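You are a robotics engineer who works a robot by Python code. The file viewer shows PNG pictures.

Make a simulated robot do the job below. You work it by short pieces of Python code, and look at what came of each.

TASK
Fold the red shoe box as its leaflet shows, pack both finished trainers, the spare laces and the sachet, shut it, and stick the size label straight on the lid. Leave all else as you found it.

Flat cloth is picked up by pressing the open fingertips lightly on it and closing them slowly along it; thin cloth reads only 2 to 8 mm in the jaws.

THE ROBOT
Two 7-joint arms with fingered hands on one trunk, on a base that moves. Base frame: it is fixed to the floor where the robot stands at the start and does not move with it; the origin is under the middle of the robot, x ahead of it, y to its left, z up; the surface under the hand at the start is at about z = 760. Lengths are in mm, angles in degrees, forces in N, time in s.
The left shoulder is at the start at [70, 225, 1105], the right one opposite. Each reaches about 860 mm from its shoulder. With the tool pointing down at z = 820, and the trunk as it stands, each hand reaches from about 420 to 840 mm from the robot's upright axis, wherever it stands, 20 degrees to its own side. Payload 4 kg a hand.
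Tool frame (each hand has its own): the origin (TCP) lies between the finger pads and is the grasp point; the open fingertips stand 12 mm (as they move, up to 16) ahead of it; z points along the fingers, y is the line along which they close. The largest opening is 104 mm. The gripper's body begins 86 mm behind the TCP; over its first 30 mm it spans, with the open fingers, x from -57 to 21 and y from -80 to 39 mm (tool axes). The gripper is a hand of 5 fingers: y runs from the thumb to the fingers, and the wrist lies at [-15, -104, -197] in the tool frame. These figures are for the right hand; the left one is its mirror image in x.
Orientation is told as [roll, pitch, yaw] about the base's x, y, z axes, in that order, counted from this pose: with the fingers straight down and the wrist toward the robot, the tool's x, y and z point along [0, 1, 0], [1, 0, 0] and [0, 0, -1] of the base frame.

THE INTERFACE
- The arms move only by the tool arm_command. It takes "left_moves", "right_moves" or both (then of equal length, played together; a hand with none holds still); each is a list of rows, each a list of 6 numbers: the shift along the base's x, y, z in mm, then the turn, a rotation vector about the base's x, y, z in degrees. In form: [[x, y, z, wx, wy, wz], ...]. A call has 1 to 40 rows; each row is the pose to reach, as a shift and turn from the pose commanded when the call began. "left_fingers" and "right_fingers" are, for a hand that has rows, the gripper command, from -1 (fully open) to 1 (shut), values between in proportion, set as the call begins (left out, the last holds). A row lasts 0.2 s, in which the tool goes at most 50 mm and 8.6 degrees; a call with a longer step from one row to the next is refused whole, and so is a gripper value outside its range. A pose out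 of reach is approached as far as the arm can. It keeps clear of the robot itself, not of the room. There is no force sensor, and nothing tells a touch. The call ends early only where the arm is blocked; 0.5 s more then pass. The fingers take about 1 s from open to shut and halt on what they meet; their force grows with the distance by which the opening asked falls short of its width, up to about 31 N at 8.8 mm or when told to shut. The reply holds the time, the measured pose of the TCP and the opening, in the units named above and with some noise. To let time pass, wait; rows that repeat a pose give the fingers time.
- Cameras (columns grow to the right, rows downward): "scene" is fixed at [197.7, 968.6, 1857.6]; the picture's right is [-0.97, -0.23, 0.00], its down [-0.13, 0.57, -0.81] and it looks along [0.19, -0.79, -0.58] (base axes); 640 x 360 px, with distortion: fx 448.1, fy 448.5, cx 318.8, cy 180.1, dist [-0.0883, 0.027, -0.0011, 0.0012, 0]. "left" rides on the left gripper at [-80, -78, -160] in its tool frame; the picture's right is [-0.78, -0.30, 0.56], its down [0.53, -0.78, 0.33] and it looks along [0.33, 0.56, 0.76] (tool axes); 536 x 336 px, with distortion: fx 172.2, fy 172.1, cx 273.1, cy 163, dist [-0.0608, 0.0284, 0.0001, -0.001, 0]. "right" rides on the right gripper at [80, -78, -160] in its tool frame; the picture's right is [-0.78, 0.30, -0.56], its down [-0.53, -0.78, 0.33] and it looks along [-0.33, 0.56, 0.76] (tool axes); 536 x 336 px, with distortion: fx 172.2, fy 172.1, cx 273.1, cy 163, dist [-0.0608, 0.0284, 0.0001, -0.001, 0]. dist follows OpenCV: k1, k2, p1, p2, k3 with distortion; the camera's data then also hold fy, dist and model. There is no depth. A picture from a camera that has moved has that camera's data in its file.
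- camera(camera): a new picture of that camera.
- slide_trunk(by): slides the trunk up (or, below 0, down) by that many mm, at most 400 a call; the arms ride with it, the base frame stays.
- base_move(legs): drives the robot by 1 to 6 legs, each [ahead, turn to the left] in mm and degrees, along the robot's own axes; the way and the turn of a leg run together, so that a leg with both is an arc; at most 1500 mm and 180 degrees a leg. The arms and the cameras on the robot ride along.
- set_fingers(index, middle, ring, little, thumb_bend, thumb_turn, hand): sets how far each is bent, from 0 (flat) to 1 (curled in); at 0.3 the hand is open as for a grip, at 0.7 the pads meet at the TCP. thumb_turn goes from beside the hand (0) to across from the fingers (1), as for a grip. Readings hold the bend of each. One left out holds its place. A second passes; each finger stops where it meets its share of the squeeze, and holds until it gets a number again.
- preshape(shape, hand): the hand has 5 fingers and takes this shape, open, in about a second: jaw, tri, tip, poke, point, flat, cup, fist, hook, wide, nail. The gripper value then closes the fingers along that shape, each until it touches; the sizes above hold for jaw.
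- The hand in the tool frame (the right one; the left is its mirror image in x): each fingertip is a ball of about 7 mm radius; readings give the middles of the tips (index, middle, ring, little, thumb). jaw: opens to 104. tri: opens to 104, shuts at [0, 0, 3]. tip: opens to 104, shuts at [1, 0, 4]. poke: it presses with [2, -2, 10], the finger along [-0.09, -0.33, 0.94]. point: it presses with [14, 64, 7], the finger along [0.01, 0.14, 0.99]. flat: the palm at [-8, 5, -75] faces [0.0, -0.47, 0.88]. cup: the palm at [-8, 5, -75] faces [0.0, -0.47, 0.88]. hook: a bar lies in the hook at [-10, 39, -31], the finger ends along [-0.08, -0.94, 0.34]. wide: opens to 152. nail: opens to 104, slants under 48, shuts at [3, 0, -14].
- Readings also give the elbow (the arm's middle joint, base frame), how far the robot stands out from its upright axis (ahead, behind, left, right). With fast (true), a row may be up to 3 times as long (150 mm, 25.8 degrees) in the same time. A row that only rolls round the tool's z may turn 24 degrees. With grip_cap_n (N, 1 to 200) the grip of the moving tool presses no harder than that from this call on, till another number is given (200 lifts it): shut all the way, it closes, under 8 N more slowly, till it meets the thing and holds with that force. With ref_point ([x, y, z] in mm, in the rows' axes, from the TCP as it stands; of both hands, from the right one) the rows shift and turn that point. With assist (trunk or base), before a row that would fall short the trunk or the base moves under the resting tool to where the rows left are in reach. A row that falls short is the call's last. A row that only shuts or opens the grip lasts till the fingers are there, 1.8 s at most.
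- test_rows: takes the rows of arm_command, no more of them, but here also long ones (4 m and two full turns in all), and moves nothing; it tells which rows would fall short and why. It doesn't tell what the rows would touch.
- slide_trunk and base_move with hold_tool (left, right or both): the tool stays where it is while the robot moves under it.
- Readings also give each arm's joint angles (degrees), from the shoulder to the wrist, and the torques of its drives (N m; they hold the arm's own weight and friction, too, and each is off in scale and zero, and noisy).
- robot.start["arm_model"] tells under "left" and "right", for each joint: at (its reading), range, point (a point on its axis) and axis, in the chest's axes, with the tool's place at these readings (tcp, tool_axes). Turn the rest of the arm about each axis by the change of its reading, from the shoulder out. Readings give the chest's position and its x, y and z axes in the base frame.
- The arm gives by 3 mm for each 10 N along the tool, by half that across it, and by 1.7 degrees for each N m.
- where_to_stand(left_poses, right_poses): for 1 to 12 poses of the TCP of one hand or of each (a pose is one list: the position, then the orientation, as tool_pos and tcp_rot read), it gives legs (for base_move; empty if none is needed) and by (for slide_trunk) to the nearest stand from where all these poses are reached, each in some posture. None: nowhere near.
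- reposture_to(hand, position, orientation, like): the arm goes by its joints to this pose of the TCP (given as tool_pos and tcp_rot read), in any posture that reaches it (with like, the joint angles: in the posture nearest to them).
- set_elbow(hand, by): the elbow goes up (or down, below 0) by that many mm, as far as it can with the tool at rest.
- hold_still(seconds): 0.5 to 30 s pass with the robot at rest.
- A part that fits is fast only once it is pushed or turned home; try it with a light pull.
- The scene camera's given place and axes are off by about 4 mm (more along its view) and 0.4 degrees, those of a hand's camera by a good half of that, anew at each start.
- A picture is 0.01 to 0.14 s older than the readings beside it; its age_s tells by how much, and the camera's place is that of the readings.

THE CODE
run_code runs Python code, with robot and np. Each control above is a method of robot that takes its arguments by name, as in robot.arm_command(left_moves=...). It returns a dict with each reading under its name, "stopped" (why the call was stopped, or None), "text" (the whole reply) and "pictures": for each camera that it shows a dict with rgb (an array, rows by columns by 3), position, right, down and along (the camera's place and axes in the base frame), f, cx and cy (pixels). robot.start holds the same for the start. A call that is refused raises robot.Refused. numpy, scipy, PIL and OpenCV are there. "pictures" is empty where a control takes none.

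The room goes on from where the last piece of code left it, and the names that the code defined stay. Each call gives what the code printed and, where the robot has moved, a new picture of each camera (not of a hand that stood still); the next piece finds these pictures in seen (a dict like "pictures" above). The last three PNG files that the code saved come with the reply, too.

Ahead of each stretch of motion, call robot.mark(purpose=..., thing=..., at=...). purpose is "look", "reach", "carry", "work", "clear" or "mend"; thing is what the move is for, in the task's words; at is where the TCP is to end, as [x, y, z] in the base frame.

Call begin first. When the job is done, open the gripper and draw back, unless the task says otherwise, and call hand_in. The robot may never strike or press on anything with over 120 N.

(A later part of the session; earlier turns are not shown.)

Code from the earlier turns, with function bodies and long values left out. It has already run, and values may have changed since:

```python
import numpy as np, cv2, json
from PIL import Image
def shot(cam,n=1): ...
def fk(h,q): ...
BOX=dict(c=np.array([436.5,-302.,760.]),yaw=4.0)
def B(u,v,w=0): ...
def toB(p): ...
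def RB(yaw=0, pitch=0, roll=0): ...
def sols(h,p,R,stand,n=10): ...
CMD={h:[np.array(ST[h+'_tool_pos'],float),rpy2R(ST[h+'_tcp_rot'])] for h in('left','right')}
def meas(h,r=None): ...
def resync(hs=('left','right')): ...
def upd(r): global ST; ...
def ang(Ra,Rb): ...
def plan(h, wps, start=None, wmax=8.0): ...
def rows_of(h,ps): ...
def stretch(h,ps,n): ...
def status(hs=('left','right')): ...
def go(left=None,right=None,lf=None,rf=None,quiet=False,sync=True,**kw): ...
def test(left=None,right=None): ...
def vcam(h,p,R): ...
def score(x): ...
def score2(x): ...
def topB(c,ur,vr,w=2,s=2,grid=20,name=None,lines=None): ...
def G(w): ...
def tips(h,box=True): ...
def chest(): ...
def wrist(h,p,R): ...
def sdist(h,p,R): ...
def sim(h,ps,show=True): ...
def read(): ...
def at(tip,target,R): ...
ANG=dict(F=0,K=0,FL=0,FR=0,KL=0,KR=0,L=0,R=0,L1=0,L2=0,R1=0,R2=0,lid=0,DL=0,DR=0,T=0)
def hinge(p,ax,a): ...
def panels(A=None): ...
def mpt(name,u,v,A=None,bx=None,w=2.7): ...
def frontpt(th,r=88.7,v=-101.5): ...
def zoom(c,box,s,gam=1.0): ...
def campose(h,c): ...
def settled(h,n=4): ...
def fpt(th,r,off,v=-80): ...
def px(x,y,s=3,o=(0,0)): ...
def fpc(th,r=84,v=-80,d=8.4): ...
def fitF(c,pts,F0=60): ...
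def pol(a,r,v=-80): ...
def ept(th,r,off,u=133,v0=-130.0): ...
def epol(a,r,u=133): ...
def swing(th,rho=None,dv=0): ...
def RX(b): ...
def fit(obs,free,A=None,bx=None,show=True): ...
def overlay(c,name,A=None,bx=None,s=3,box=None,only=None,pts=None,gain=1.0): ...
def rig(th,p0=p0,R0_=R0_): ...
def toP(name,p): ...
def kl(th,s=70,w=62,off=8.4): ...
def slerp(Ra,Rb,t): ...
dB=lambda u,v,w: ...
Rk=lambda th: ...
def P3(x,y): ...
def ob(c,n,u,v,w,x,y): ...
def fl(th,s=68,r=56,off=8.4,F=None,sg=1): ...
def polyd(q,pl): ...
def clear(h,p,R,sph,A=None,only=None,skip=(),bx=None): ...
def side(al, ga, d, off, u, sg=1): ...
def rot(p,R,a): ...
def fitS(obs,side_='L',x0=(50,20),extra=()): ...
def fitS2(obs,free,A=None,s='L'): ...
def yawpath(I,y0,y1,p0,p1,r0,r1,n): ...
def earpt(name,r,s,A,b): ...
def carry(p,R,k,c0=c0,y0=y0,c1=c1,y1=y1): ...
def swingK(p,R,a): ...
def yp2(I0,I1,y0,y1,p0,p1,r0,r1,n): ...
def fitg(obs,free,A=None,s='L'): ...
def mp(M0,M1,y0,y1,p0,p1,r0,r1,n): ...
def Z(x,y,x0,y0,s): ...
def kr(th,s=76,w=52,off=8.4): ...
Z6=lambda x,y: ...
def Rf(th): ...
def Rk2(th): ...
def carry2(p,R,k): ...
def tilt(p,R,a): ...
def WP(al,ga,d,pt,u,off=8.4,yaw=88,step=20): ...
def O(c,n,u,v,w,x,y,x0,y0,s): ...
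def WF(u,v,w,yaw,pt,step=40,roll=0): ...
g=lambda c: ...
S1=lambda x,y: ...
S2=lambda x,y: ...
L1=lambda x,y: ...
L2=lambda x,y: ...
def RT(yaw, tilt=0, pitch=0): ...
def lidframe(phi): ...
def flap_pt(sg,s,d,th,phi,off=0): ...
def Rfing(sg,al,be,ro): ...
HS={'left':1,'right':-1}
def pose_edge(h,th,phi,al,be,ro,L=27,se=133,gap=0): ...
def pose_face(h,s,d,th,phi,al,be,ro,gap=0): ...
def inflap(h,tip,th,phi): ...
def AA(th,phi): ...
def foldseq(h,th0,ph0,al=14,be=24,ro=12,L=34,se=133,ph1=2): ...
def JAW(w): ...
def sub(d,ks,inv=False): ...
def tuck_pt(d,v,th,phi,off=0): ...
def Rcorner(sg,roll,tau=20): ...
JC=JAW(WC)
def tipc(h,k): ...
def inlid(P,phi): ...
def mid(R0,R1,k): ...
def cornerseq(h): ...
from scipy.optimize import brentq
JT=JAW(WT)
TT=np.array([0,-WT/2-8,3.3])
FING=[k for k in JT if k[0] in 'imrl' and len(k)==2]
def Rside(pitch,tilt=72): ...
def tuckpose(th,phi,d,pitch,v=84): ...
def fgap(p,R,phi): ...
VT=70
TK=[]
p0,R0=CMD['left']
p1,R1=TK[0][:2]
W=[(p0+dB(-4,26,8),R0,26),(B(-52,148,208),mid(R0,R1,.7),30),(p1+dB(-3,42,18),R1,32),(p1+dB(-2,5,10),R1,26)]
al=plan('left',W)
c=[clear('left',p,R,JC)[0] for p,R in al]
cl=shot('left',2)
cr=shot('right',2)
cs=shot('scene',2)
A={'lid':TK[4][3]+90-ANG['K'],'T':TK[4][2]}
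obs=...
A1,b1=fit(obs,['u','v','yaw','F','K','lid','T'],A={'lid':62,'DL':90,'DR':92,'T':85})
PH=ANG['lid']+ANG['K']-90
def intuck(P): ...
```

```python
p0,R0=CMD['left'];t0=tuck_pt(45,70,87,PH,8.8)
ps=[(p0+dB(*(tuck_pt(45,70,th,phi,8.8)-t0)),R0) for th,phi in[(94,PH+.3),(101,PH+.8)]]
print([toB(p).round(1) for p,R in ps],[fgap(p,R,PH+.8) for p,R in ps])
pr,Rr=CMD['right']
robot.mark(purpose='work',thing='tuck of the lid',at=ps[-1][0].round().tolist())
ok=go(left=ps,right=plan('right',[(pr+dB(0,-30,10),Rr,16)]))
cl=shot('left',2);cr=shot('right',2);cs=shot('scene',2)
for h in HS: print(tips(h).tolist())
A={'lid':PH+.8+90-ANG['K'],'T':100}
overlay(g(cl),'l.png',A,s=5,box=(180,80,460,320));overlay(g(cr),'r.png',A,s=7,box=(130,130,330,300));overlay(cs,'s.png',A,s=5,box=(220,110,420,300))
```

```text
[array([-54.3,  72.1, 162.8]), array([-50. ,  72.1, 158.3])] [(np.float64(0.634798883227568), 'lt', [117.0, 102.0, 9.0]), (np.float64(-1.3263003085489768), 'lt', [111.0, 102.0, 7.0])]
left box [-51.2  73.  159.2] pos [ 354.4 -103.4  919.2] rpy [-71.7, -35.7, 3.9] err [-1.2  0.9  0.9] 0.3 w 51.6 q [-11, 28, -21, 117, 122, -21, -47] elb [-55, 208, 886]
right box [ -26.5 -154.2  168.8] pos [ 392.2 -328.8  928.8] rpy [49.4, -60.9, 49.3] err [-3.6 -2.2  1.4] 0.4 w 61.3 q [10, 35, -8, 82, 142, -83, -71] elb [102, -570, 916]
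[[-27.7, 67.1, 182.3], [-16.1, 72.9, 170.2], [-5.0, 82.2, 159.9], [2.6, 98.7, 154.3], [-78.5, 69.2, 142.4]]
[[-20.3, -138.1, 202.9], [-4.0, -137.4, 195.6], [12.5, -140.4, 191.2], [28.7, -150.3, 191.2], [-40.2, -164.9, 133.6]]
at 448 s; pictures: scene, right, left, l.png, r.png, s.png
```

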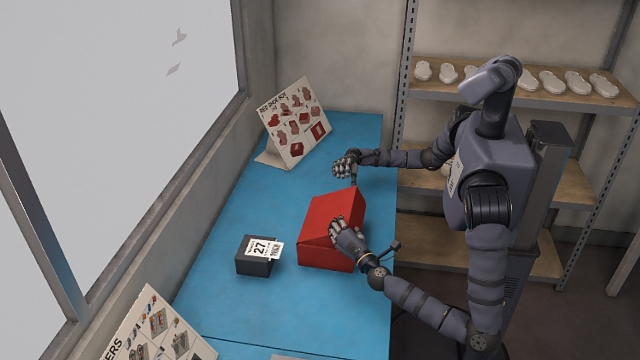

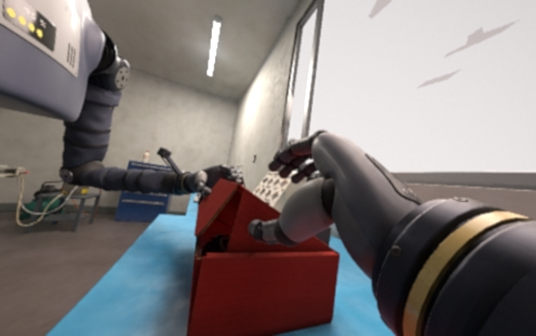

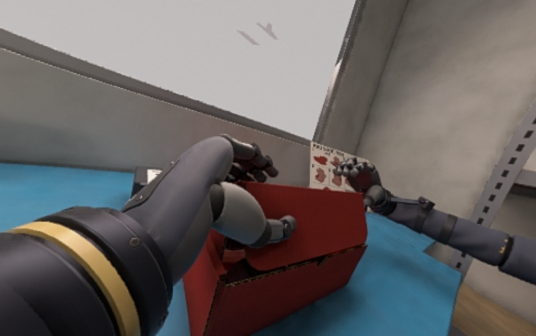

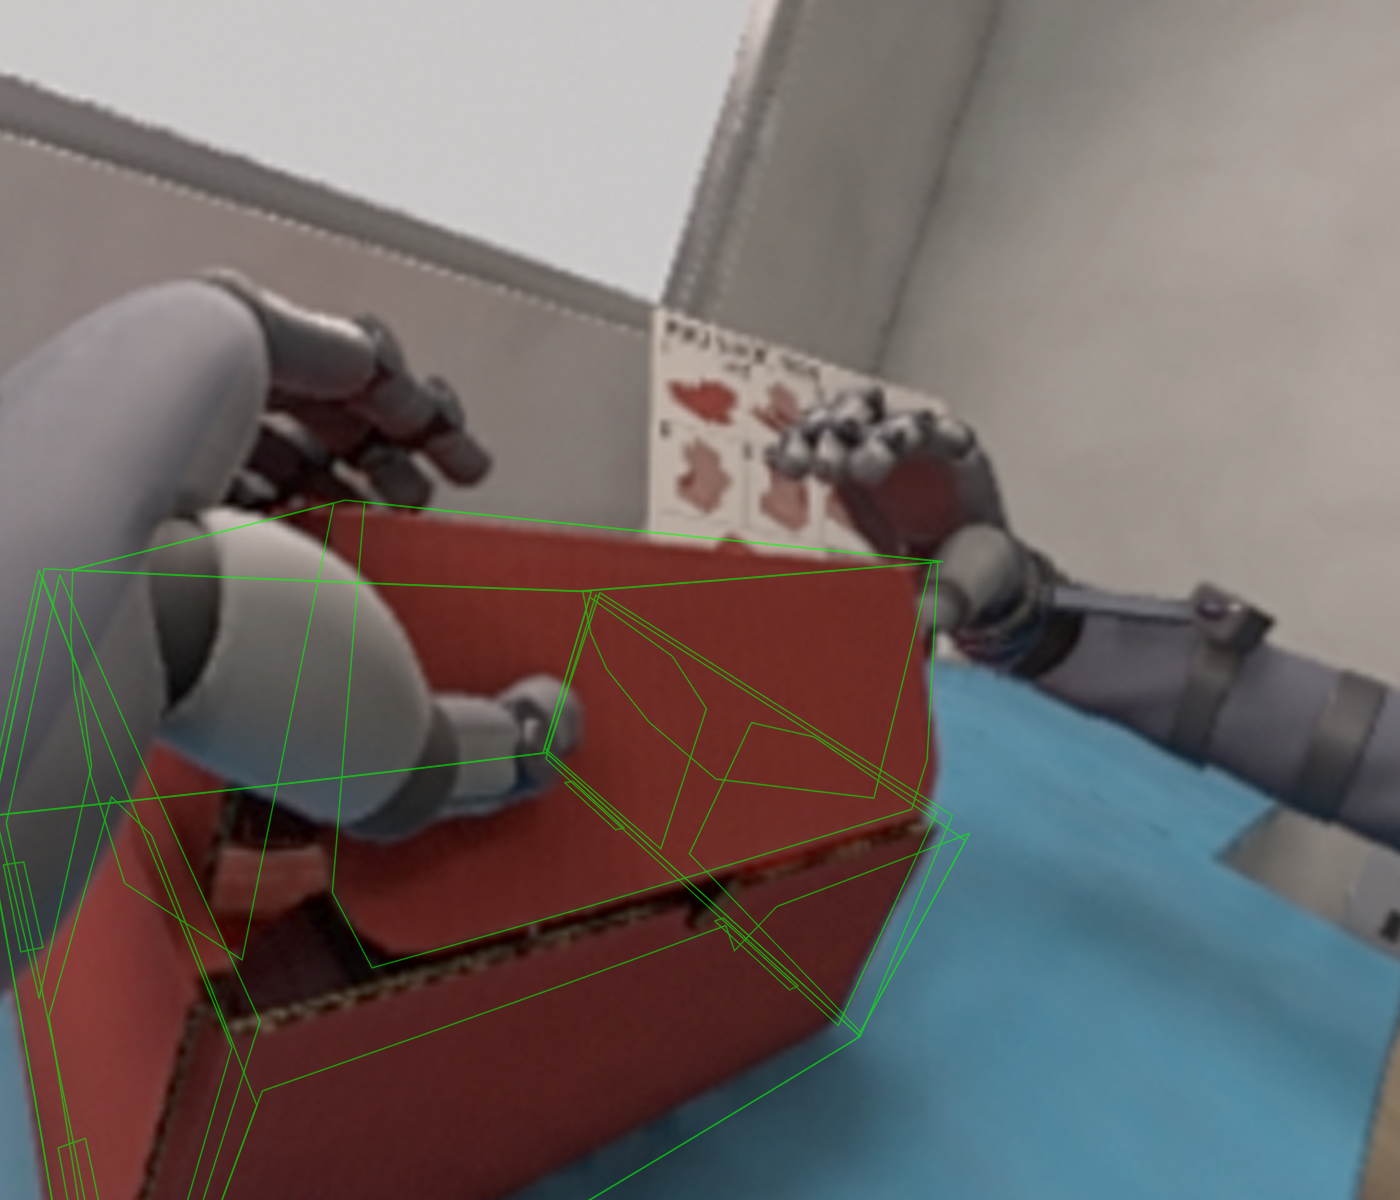

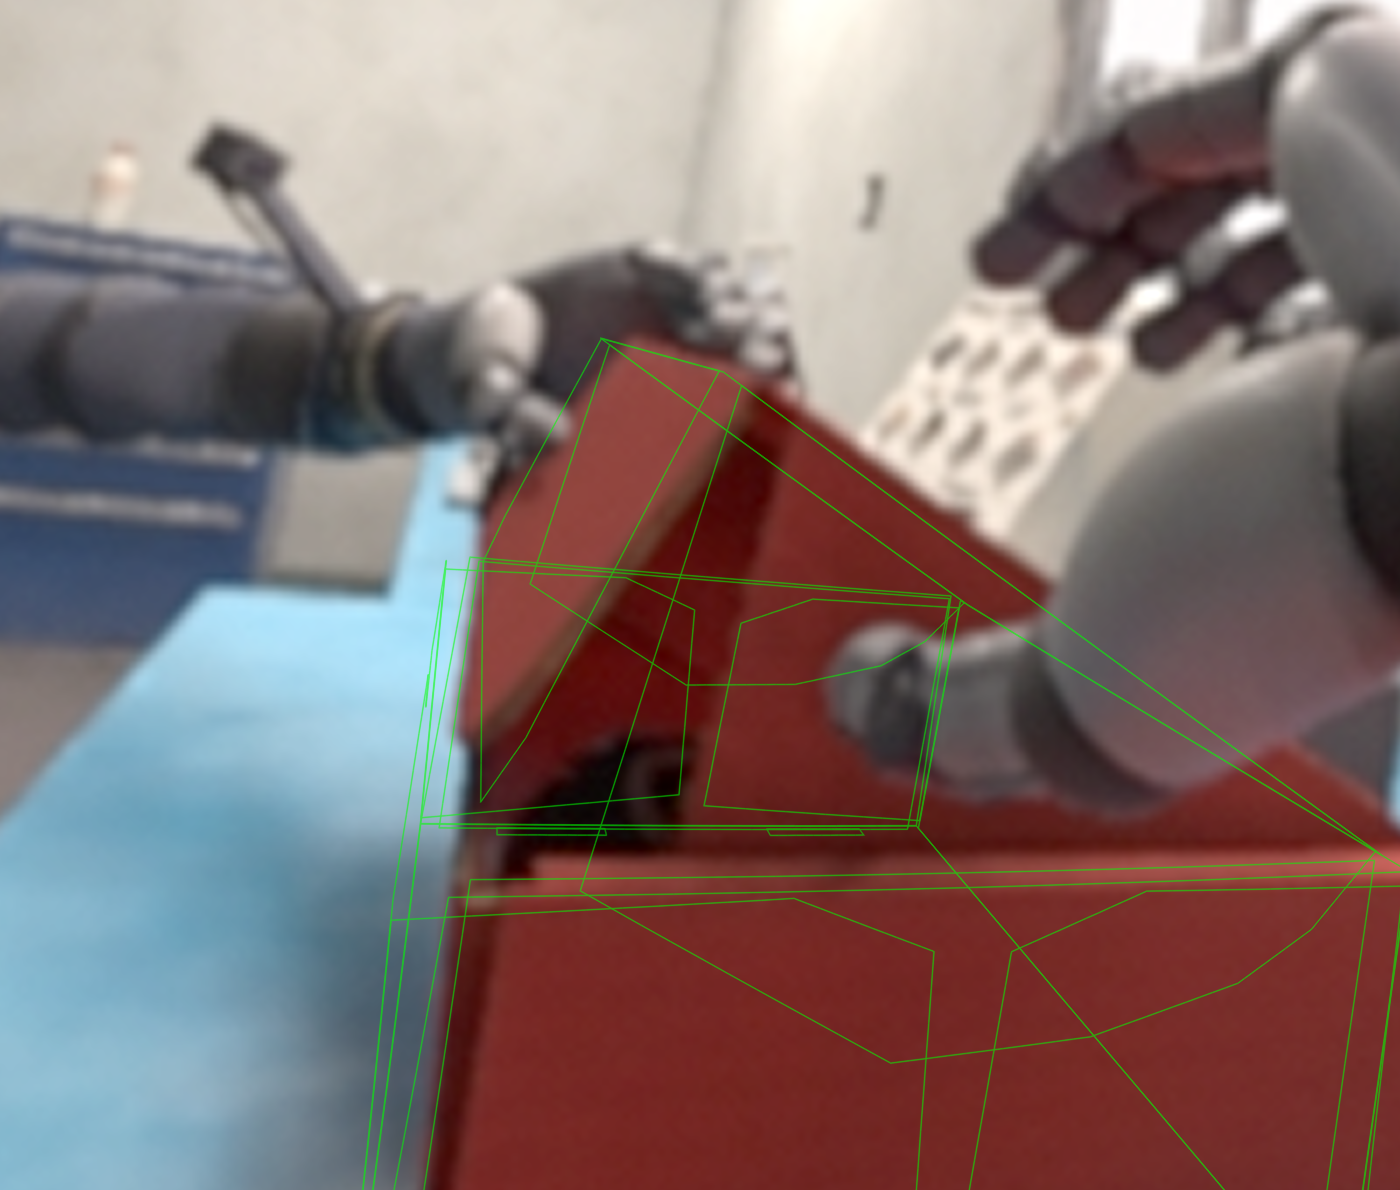

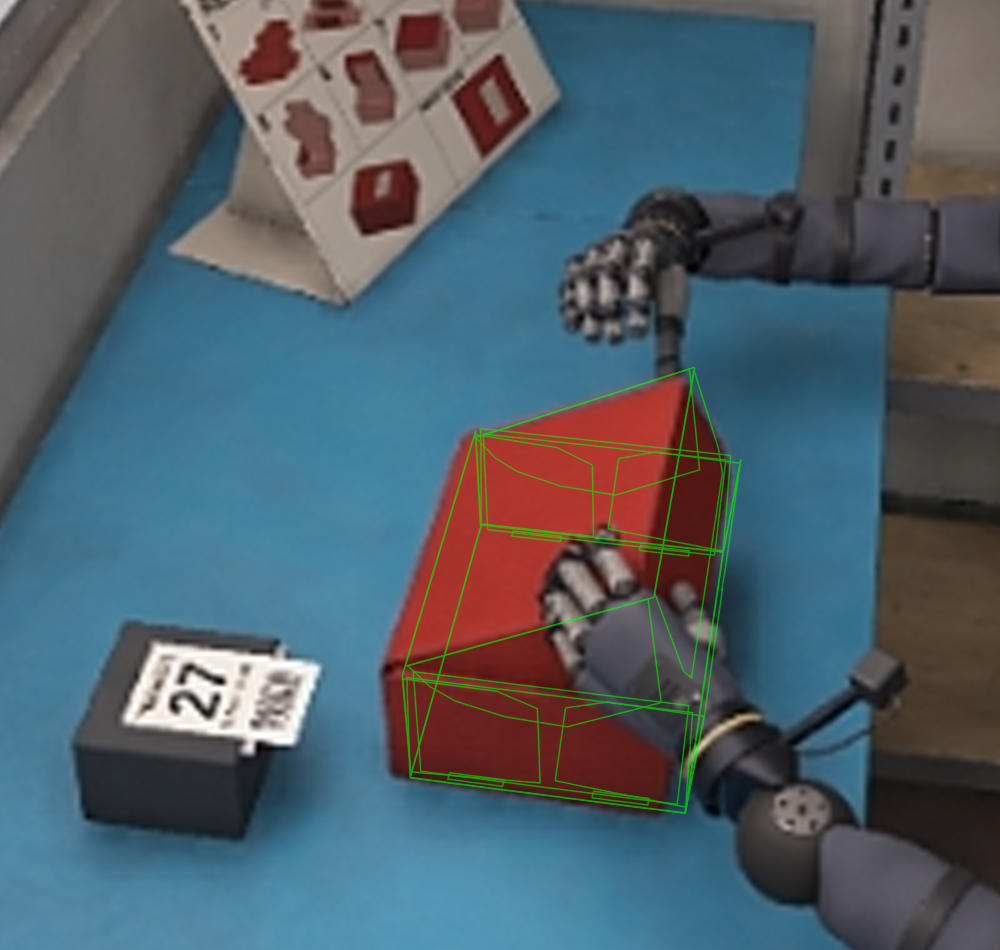

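```python
obs=[O(cl,'lid',362,124,0,312,513,180,80,5),O(cl,'lid',362,-122,0,908,568,180,80,5),O(cl,'F',-183,130.5,1.4,222,1028,180,80,5),O(cl,'F',-183,-130.5,1.4,934,822,180,80,5),O(cl,'F',-172,0,1.4,697,921,180,80,5),O(cl,'base',-93.4,-134.4,0,838,1024,180,80,5),
O(cl,'T',(442,-100,442,100),None,1.4,450,952,180,80,5),O(cl,'T',(442,-100,442,100),None,1.4,890,820,180,80,5),
O(cr,'lid',362,-124,1.4,770,385,130,130,7),O(cr,'lid',362,122,0,626,340,130,130,7),O(cr,'F',-183,-130.5,1.4,462,892,130,130,7),ob(cr,'K',183,-130.5,0,339*3,253*3),ob(cr,'base',93.4,-134.4,0,332*3,322*3),O(cr,'T',440,-108,1.4,463,742,130,130,7),
O(cs,'base',93.4,134.4,0,392,774,220,110,5),O(cs,'base',-93.4,134.4,0,663,813,220,110,5),O(cs,'K',183,130.5,0,381,672,220,110,5),O(cs,'lid',362,-122,0,686,376,220,110,5)]
A1,b1=fit(obs,['u','v','yaw','F','K','lid','T'],A={'lid':64,'DL':90,'DR':90,'T':89})
BOX.update(b1);ANG.update(A1);PH=ANG['lid']+ANG['K']-90;print(PH)
print(lidframe(PH)[0],tuck_pt(0,0,ANG['T'],PH),tuck_pt(80,0,ANG['T'],PH,1.4),(panels()['F'][0]@[-183,50,2.8,1])[:3],(panels()['K'][0]@[92+70,0,0,1])[:3])
print([inlid(B(*t),PH).round(1).tolist() for t in tips('left')],intuck(B(*tips('left')[4])))
uK=(panels()['K'][0]@[92+70,0,0,1])[0]
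Rs_=RB(84,14,0);IR=np.array([6,36.5,4.]);pS=at(IR,B(uK+7.5,38,70),Rs_)
p0,R0=CMD['right']
W=[(B(30,-140,180),mid(R0,Rs_,.4),40),(B(98,-55,140),mid(R0,Rs_,.85),40),(pS+dB(11,-3,26),Rs_,32),(pS+dB(7,0,3),Rs_,24),(pS,Rs_,8)]
ar=plan('right',W)
print(len(ar),[clear('right',p,R,JC) for p,R in ar])
test(right=ar);sim('right',ar);
```

```text
{'u': 12.2, 'v': 0.4, 'yaw': -0.3, 'F': 84.5, 'K': 88.5, 'lid': 65.1, 'T': 85.6} c [ 421.9 -172.2  760. ] yaw 3.0 res [-1.8 -3.6  1.3 -1.7  1.5  0.3  0.9 -1.4  0.1 -0.3 -0.6 -1.5 -0.3  0.1
 -0.5  2.7  0.2  1.5  0.7  0.6 -1.8  1.1 -1.4 -0.1 -1.7  2.3 -0.7  0.7
  0.7  0.3  0.1  0.1 -0.9 -1.2]
63.602816381609415
[94.43995376  0.         92.36728327] [-65.89636337   0.         171.94909909] [-108.02025333    0.          103.92309013] [-99.26301672  50.          92.12049707] [95.27638418  0.         71.33729553]
[[160.7, 66.5, 20.7], [145.0, 72.4, 14.9], [130.4, 81.8, 10.7], [121.2, 98.2, 9.0], [188.4, 68.3, -37.7]] [38.3 68.3  6.5]
12 [(34, 'tt', 'DR'), (34, 'tt', 'DR'), (38, 'tt', 'lid'), (24, 'tt', 'DR'), (16, 'tt', 'DR'), (17, 'tt', 'lid'), (19, 'tt', 'lid'), (9, 'tt', 'lid'), (3, 'tt', 'K'), (8, 'ti', 'K'), (2, 'ti', 'K'), (-5, 'ti', 'K')]
every row is in reach
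right fingertips at the last pose, as now bent (base frame): [[521.0, -129.0, 830.0], [538.0, -130.0, 830.0], [555.0, -130.0, 834.0], [570.0, -132.0, 846.0], [523.0, -203.0, 813.0]]
(512, 0, [17, 37, -12, 81, 137, -81, -69], [132, -576, 930])
(514, 0, [23, 38, -15, 81, 131, -80, -67], [157, -579, 944])
(516, 0, [29, 39, -19, 80, 125, -79, -65], [181, -580, 960])
(518, 0, [34, 37, -24, 80, 119, -77, -64], [200, -570, 967])
(520, 0, [38, 35, -29, 79, 112, -75, -63], [220, -557, 974])
(525, 0, [43, 33, -33, 77, 106, -74, -61], [240, -542, 982])
(532, 0, [47, 30, -38, 75, 99, -73, -60], [259, -524, 991])
(537, 0, [48, 27, -41, 73, 95, -71, -59], [266, -509, 991])
(543, 0, [49, 24, -43, 71, 92, -69, -59], [273, -494, 990])
(551, 0, [50, 21, -46, 69, 88, -68, -59], [280, -477, 991])
(555, 0, [49, 21, -46, 67, 88, -66, -61], [274, -474, 982])
(549, 0, [47, 22, -46, 69, 88, -66, -61], [270, -478, 978])
(549, 0, [47, 22, -46, 69, 88, -66, -61], [270, -478, 978])
at 448 s; pictures: scene
```

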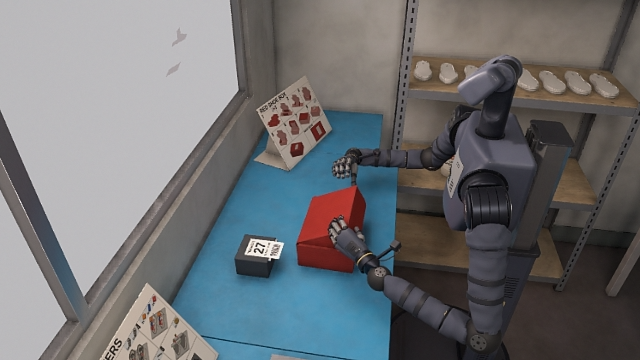

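```python
Rs_=RB(92,14,0);pS=at(IR,B(uK+9.5,38,70),Rs_)
W=[(B(30,-140,182),mid(R0,Rs_,.4),40),(B(100,-55,146),mid(R0,Rs_,.85),40),(pS+dB(12,-3,28),Rs_,32),(pS+dB(6,0,4),Rs_,25),(pS,Rs_,8)]
ar=plan('right',W);c=[clear('right',p,R,JC) for p,R in ar];print(c)
assert min(x[0] for x in c[:-2])>=6
robot.mark(purpose='reach',thing='back wall of the box',at=pS.round().tolist())
ok=go(right=ar);assert ok
RL=CMD['left'][1]
ps=[(at(TT,B(*tuck_pt(41,69,th,PH-0.3,8.8)),RL),RL) for th in(95,101)]
print(toB(CMD['left'][0]).round(1),[toB(p).round(1) for p,R in ps],[fgap(p,R,PH) for p,R in ps])
robot.mark(purpose='work',thing='tuck of the lid',at=ps[-1][0].round().tolist())
ok=go(left=ps)
cl=shot('left',2);cr=shot('right',2);cs=shot('scene',2)
for h in HS: print(tips(h).tolist())
A={'T':100}
overlay(g(cl),'l.png',A,s=5,box=(180,80,460,320));overlay(g(cr),'r.png',A);overlay(cs,'s.png',A,s=5,box=(220,110,420,300))
```

```text
[(34, 'tt', 'DR'), (34, 'tt', 'lid'), (39, 'tt', 'lid'), (27, 'tt', 'DR'), (21, 'tt', 'DR'), (23, 'tt', 'lid'), (27, 'tt', 'lid'), (17, 'tt', 'lid'), (14, 'tt', 'K'), (14, 'it', 'K'), (5, 'id', 'K'), (-1, 'id', 'K')]
right box [110.9   2.2  65.2] pos [ 532.5 -164.2  825.2] rpy [0.0, -14.2, 94.8] err [-1.2  0.4  0.1] 0.3 w 61.3 q [50, 18, -44, 60, 90, -73, -71] elb [288, -455, 989]
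[-62.6  71.4 158.3] [array([-58.6,  72.8, 160.9]), array([-54.9,  72.8, 158.7])] [(np.float64(0.6433801132274906), 'lt', [119.0, 103.0, 9.0]), (np.float64(0.30558097502987325), 'lt', [115.0, 103.0, 9.0])]
left box [-55.9  72.6 157.1] pos [ 362.3 -102.7  917.1] rpy [-72.0, -35.2, 4.2] err [-1.  -0.3 -1.6] 0.5 w 61.2 q [-9, 28, -21, 116, 122, -21, -46] elb [-45, 207, 887]
[[-27.7, 67.9, 181.7], [-18.7, 72.6, 169.1], [-9.7, 82.1, 157.3], [-3.2, 98.3, 149.3], [-89.8, 68.2, 135.2]]
[[103.7, 38.9, 70.3], [121.4, 39.2, 70.5], [138.3, 39.4, 74.4], [153.1, 38.9, 86.2], [112.1, -35.0, 52.4]]
at 452 s; pictures: scene, right, left, l.png, r.png, s.png
```

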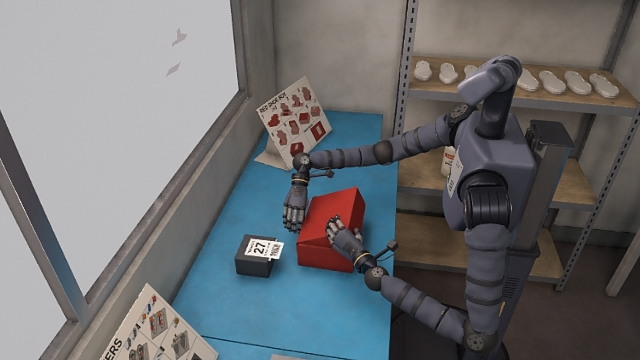

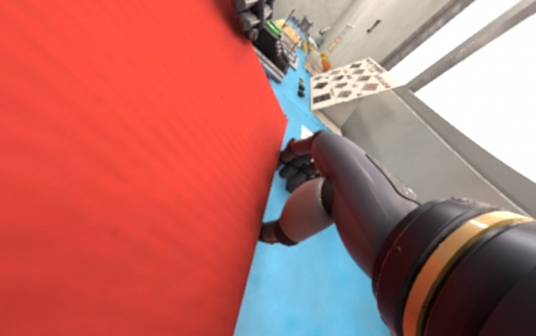

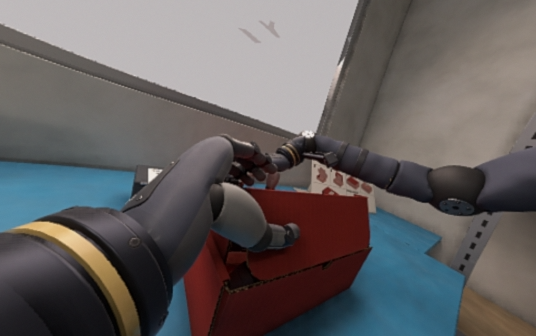

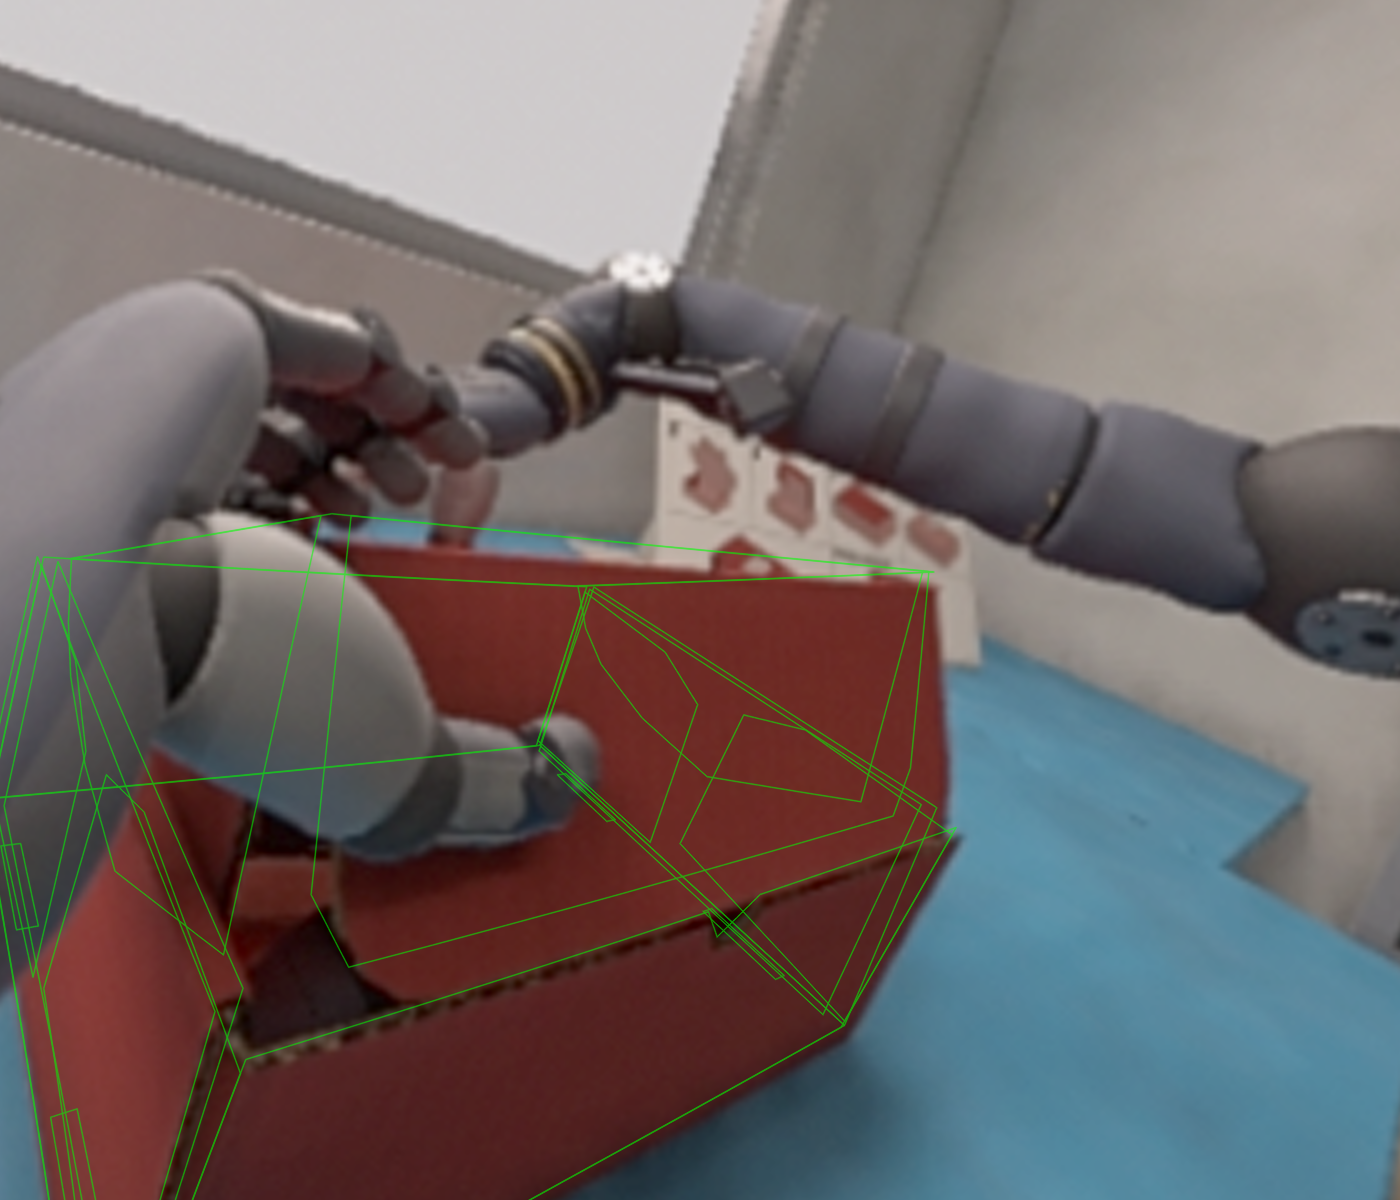

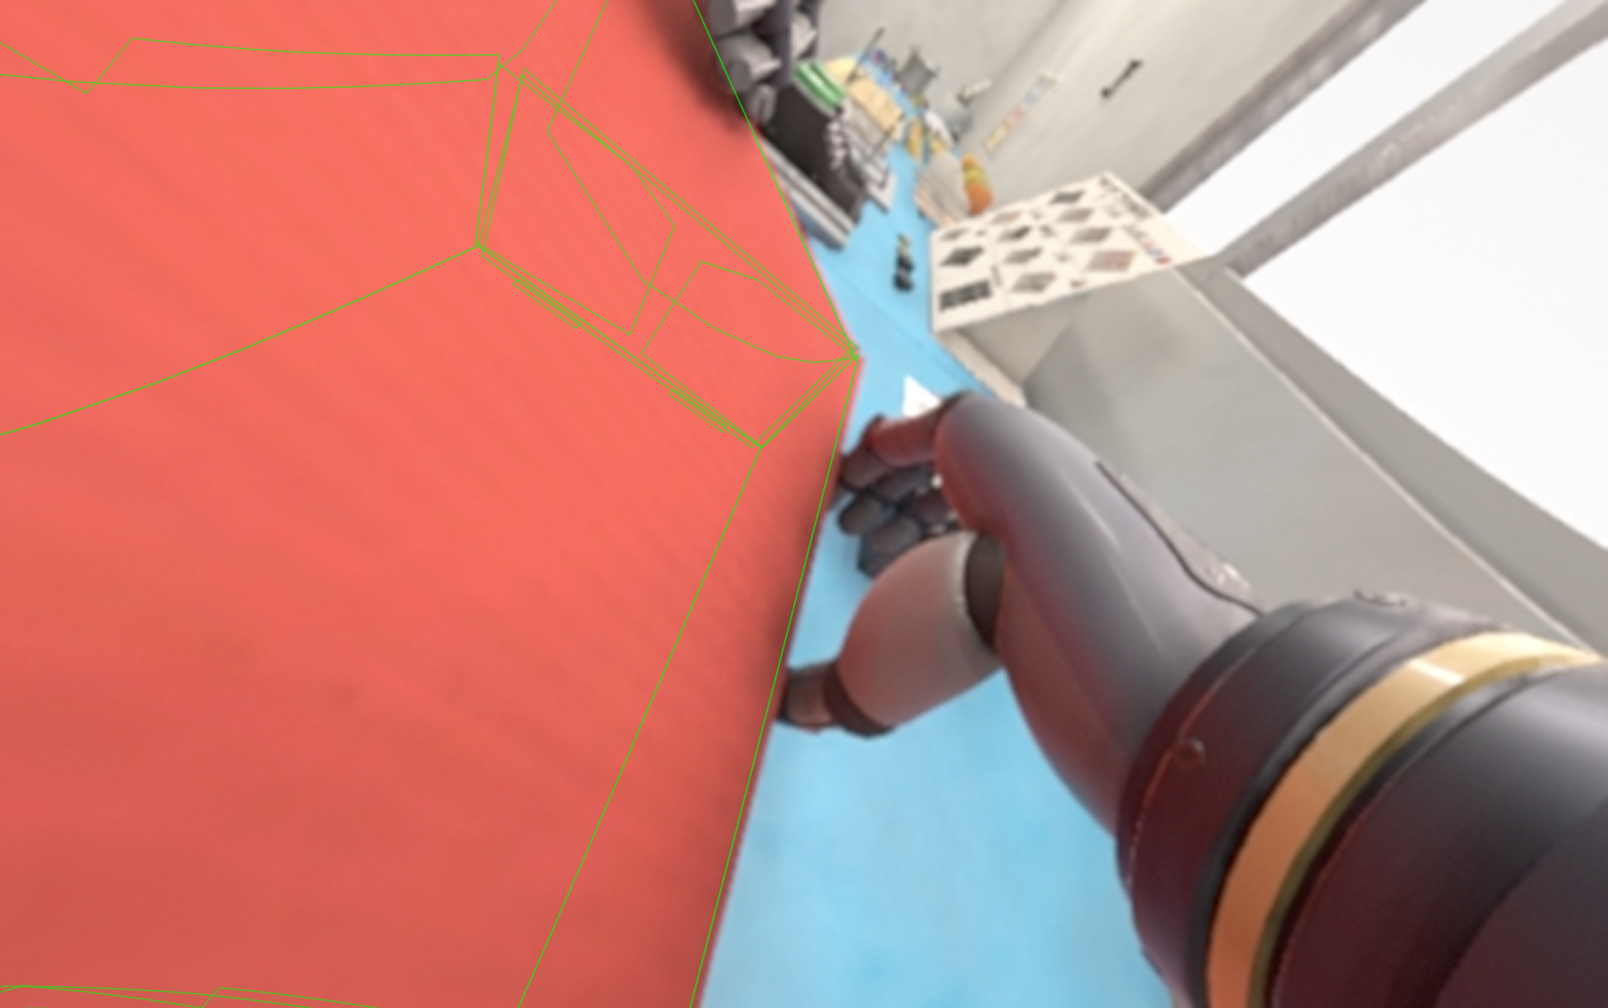

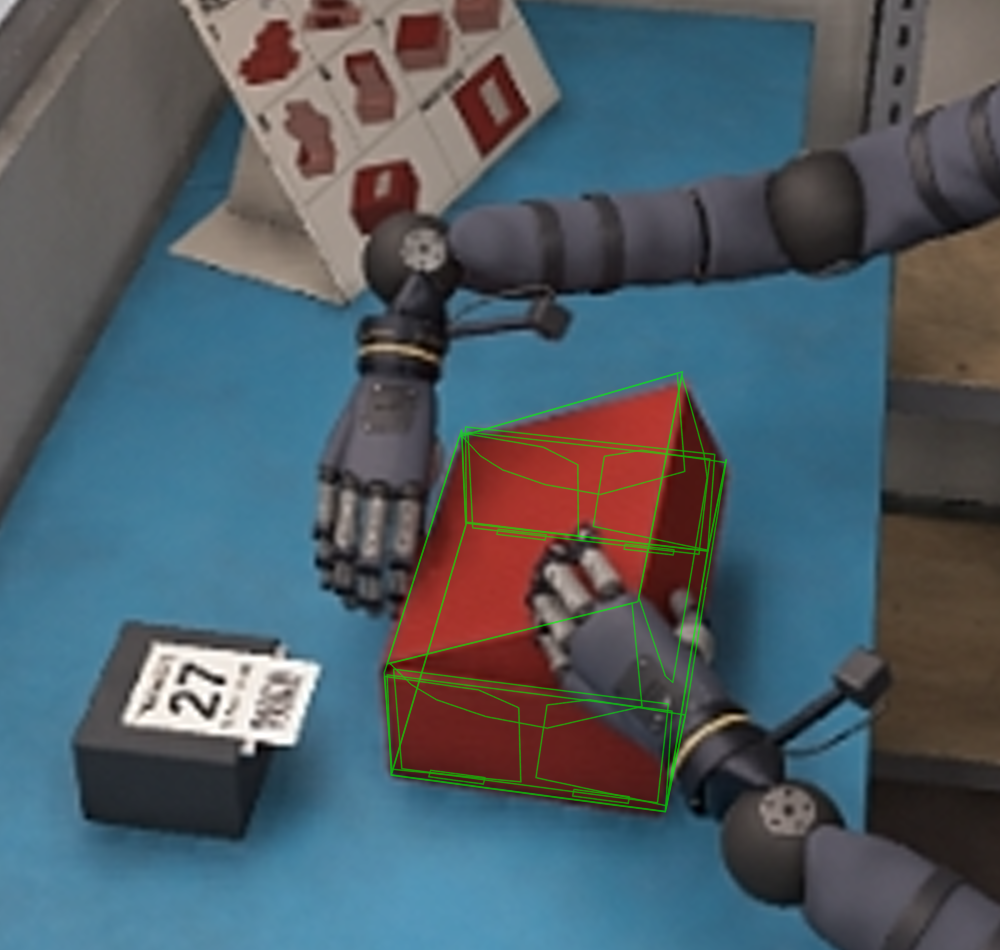

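```python
cl=shot('left',5)
Image.fromarray(zoom(cl,(210,215,385,305),9,0.55)).save('l.png')
obs=[O(cl,'lid',362,124,0,322,541,180,80,5),O(cl,'lid',362,-122,0,934,584,180,80,5),O(cl,'F',-183,130.5,1.4,243,1064,180,80,5),O(cl,'F',-183,-130.5,1.4,956,838,180,80,5),O(cl,'base',-93.4,-134.4,0,846,1038,180,80,5),
O(cl,'T',(370,118,425,117),None,1.4,336,900,180,80,5),O(cl,'T',(370,-118,425,-117),None,1.4,950,770,180,80,5),
ob(cr,'K',183,130.5,0,864,358),O(cs,'base',93.4,134.4,0,392,775,220,110,5),O(cs,'base',-93.4,134.4,0,663,813,220,110,5),O(cs,'lid',362,-122,0,682,381,220,110,5)]
A1,b1=fit(obs,['u','v','yaw','F','lid','T'],A={'lid':67,'T':93})
```

```text
{'u': 0.3, 'v': -0.2, 'yaw': -0.3, 'F': 83.5, 'lid': 67.3, 'T': 87.2} c [ 422.2 -172.4  760. ] yaw 2.7 res [-1.1 -0.3  0.3  0.6  0.2 -0.1  1.  -1.3  0.6 -1.3  0.1 -0.2 -0.7 -0.3
 -1.   0.2  0.4  0.3  0.7 -0.7]
at 452 s; pictures: l.png
```

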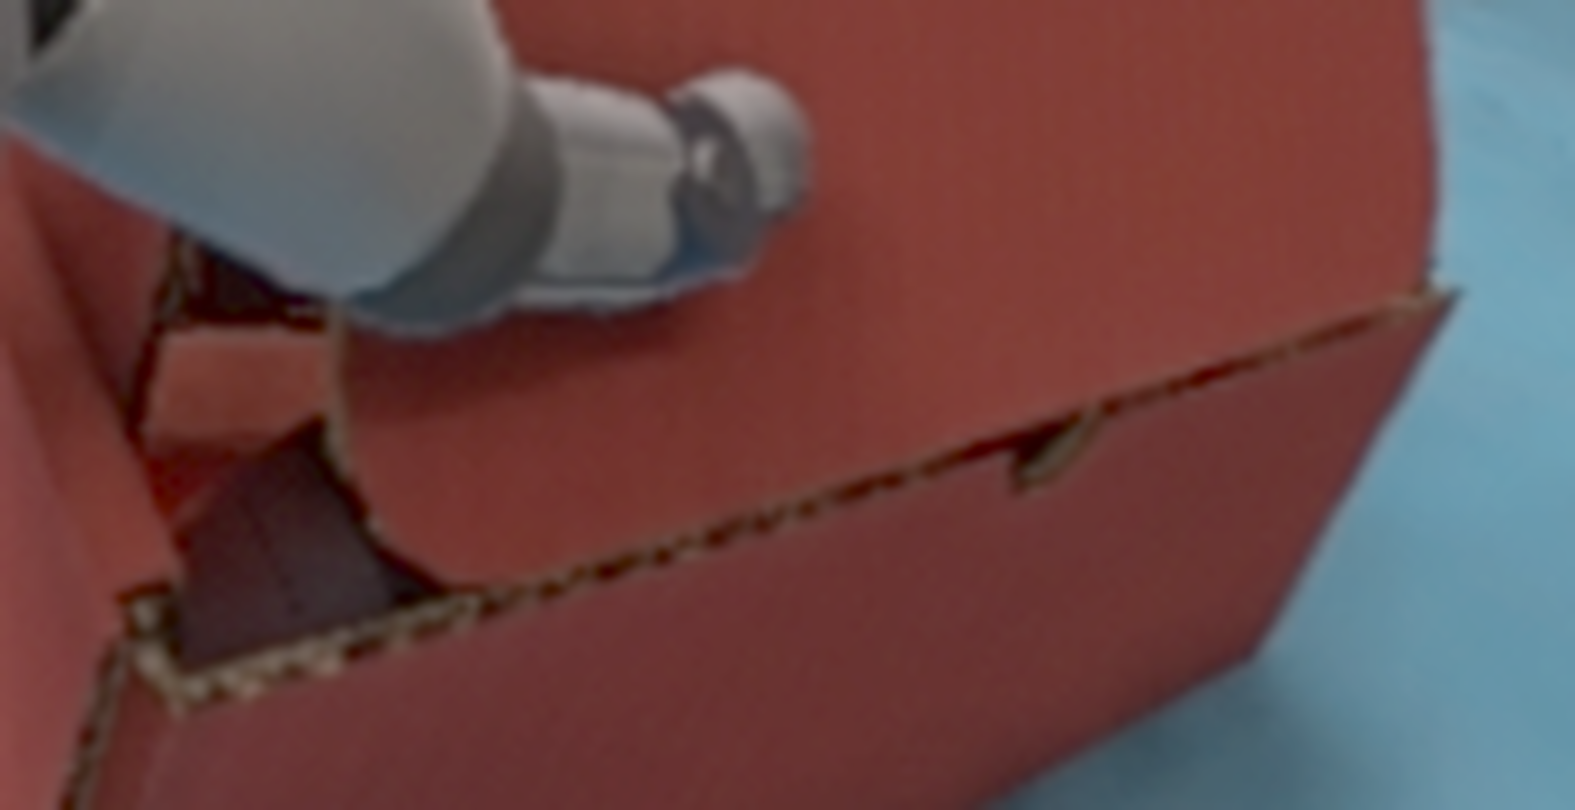

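```python
BOX.update(b1);ANG.update(A1);PH=ANG['lid']+ANG['K']-90
p0,RL=CMD['left']
robot.mark(purpose='work',thing='tuck of the lid',at=(p0+dB(10,0,1)).round().tolist())
ok=go(left=[(p0+dB(5,0,1.5),RL),(p0+dB(10,0,1),RL)])
cl=shot('left',3);cr=shot('right',2);cs=shot('scene',2)
for h in HS: print(tips(h).tolist())
Image.fromarray(zoom(cl,(210,180,385,305),8,0.55)).save('l.png')
overlay(cs,'s.png',s=5,box=(220,110,420,300))
```

```text
left box [-46.5  73.  156.4] pos [ 372.4 -101.7  916.4] rpy [-71.9, -35.0, 4.1] err [-0.9  0.2 -3.3] 0.7 w 60.6 q [-7, 28, -22, 114, 122, -21, -45] elb [-37, 206, 884]
[[-18.2, 68.4, 180.9], [-9.3, 73.2, 168.3], [-0.4, 82.8, 156.5], [6.0, 99.0, 148.5], [-77.7, 69.7, 132.9]]
[[103.1, 39.7, 70.3], [120.8, 40.0, 70.5], [137.7, 40.4, 74.4], [152.6, 39.9, 86.2], [112.1, -34.2, 52.4]]
at 453 s; pictures: scene, left, l.png, s.png
```

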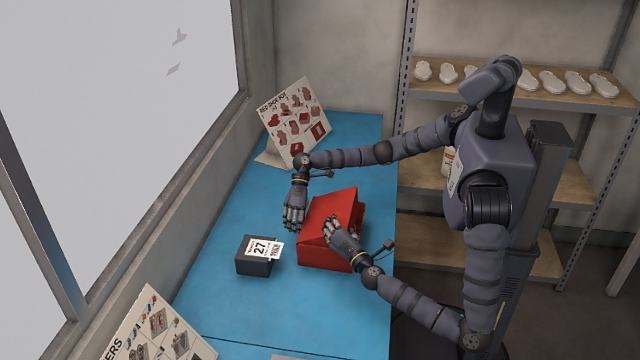

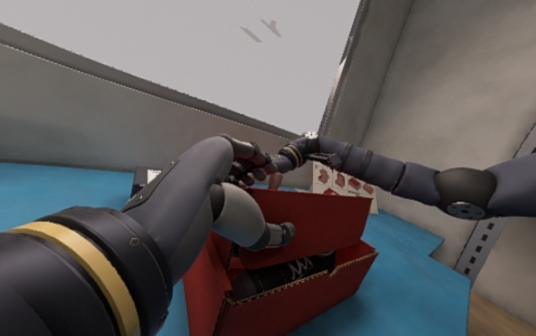

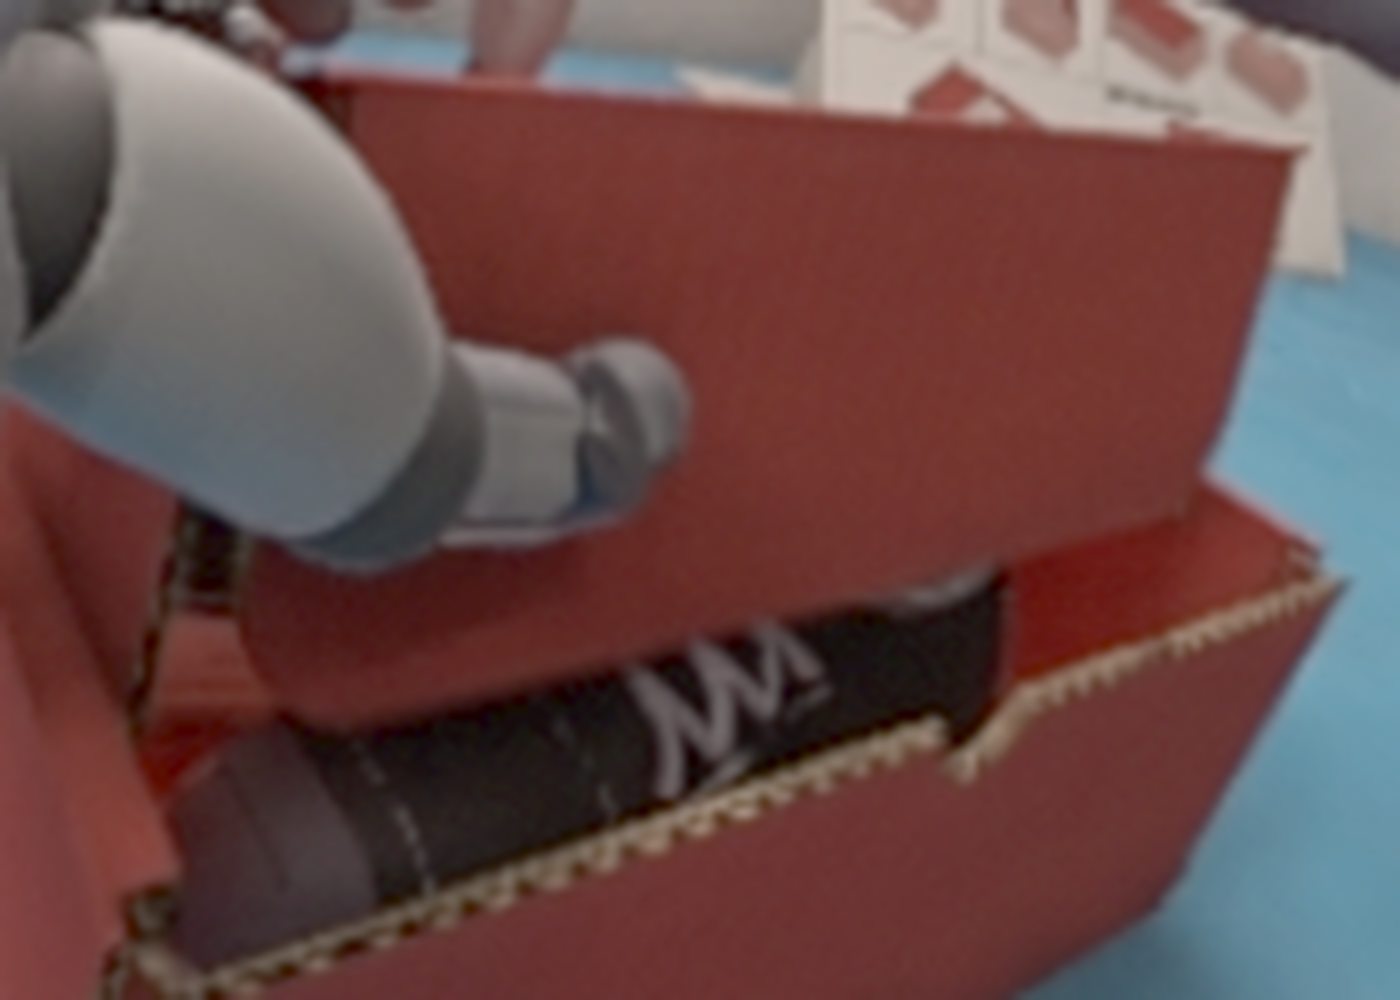

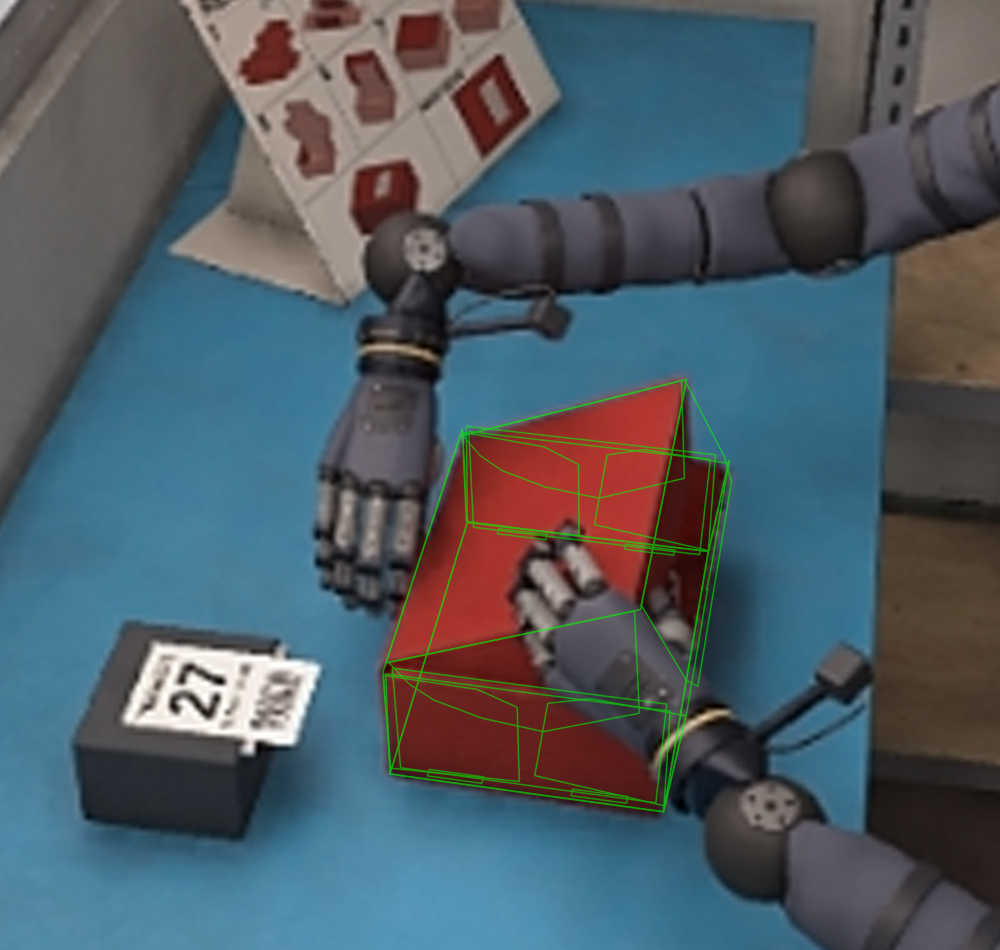

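```python
ANG['T']=108
LT=np.array([42.7,40.3,-12.])
def lidpt(s,v,phi,off): A_,es,en=lidframe(phi);return A_+es*s-en*off+[0,v,0]
CL=[]
for phi,s,pt,th in[(68,112,36,104),(72,116,35,95),(76,120,31,89),(80,124,26,86),(84,127,22,84),(87,128,20,83),(89,128,19,82)]:
    R=Rside(pt);p=at(LT,B(*lidpt(s,96,phi,8.4)),R);CL.append((p,R,th,phi));A={'lid':phi+90-ANG['K'],'T':th}
    print(phi,toB(p).round(),'thumb',toB(p+R@TT).round(),'little',toB(p+R@LT).round(),clear('left',p,R,sub(JT,('tt','ti','tm')),A),clear('left',p,R,sub(JT,('tt','ti','tm')),A,only=('F',)),clear('left',p,R,sub(JT,('tt','ti','tm','lt'),True),A),round(sdist('left',p,R)))
print(toB(CMD['left'][0]))
test(left=[s[:2] for s in CL]);
```

```text
68 [-61.  71. 148.] thumb [-91.  68. 125.] little [ -6.  96. 142.] (6, 'tt', 'T') (26, 'ti', 'F') (2, 'rt', 'lid') 385
72 [-67.  71. 143.] thumb [-98.  68. 121.] little [-13.  96. 136.] (7, 'tt', 'T') (21, 'tt', 'F') (3, 'rt', 'lid') 383
76 [-74.  71. 140.] thumb [-106.   68.  120.] little [-20.  96. 130.] (13, 'tt', 'T') (20, 'tt', 'F') (5, 'rt', 'lid') 374
80 [-79.  71. 138.] thumb [-112.   68.  120.] little [-26.  96. 122.] (21, 'tt', 'T') (22, 'tt', 'F') (6, 'rt', 'lid') 365
84 [-82.  71. 133.] thumb [-117.   68.  118.] little [-31.  96. 114.] (22, 'tt', 'F') (22, 'tt', 'F') (7, 'rt', 'lid') 360
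87 [-83.  71. 128.] thumb [-119.   68.  114.] little [-33.  96. 107.] (20, 'tt', 'F') (20, 'tt', 'F') (8, 'rt', 'lid') 360
89 [-84.  71. 125.] thumb [-119.   68.  111.] little [-33.  96. 103.] (18, 'tt', 'F') (18, 'tt', 'F') (8, 'rt', 'lid') 361
[-45.57431711  72.73474052 159.69188513]
every row is in reach
left fingertips at the last pose, as now bent (base frame): [[370.0, -109.0, 900.0], [375.0, -103.0, 885.0], [380.0, -94.0, 871.0], [384.0, -78.0, 861.0], [302.0, -109.0, 870.0]]
at 453 s; pictures: scene
```

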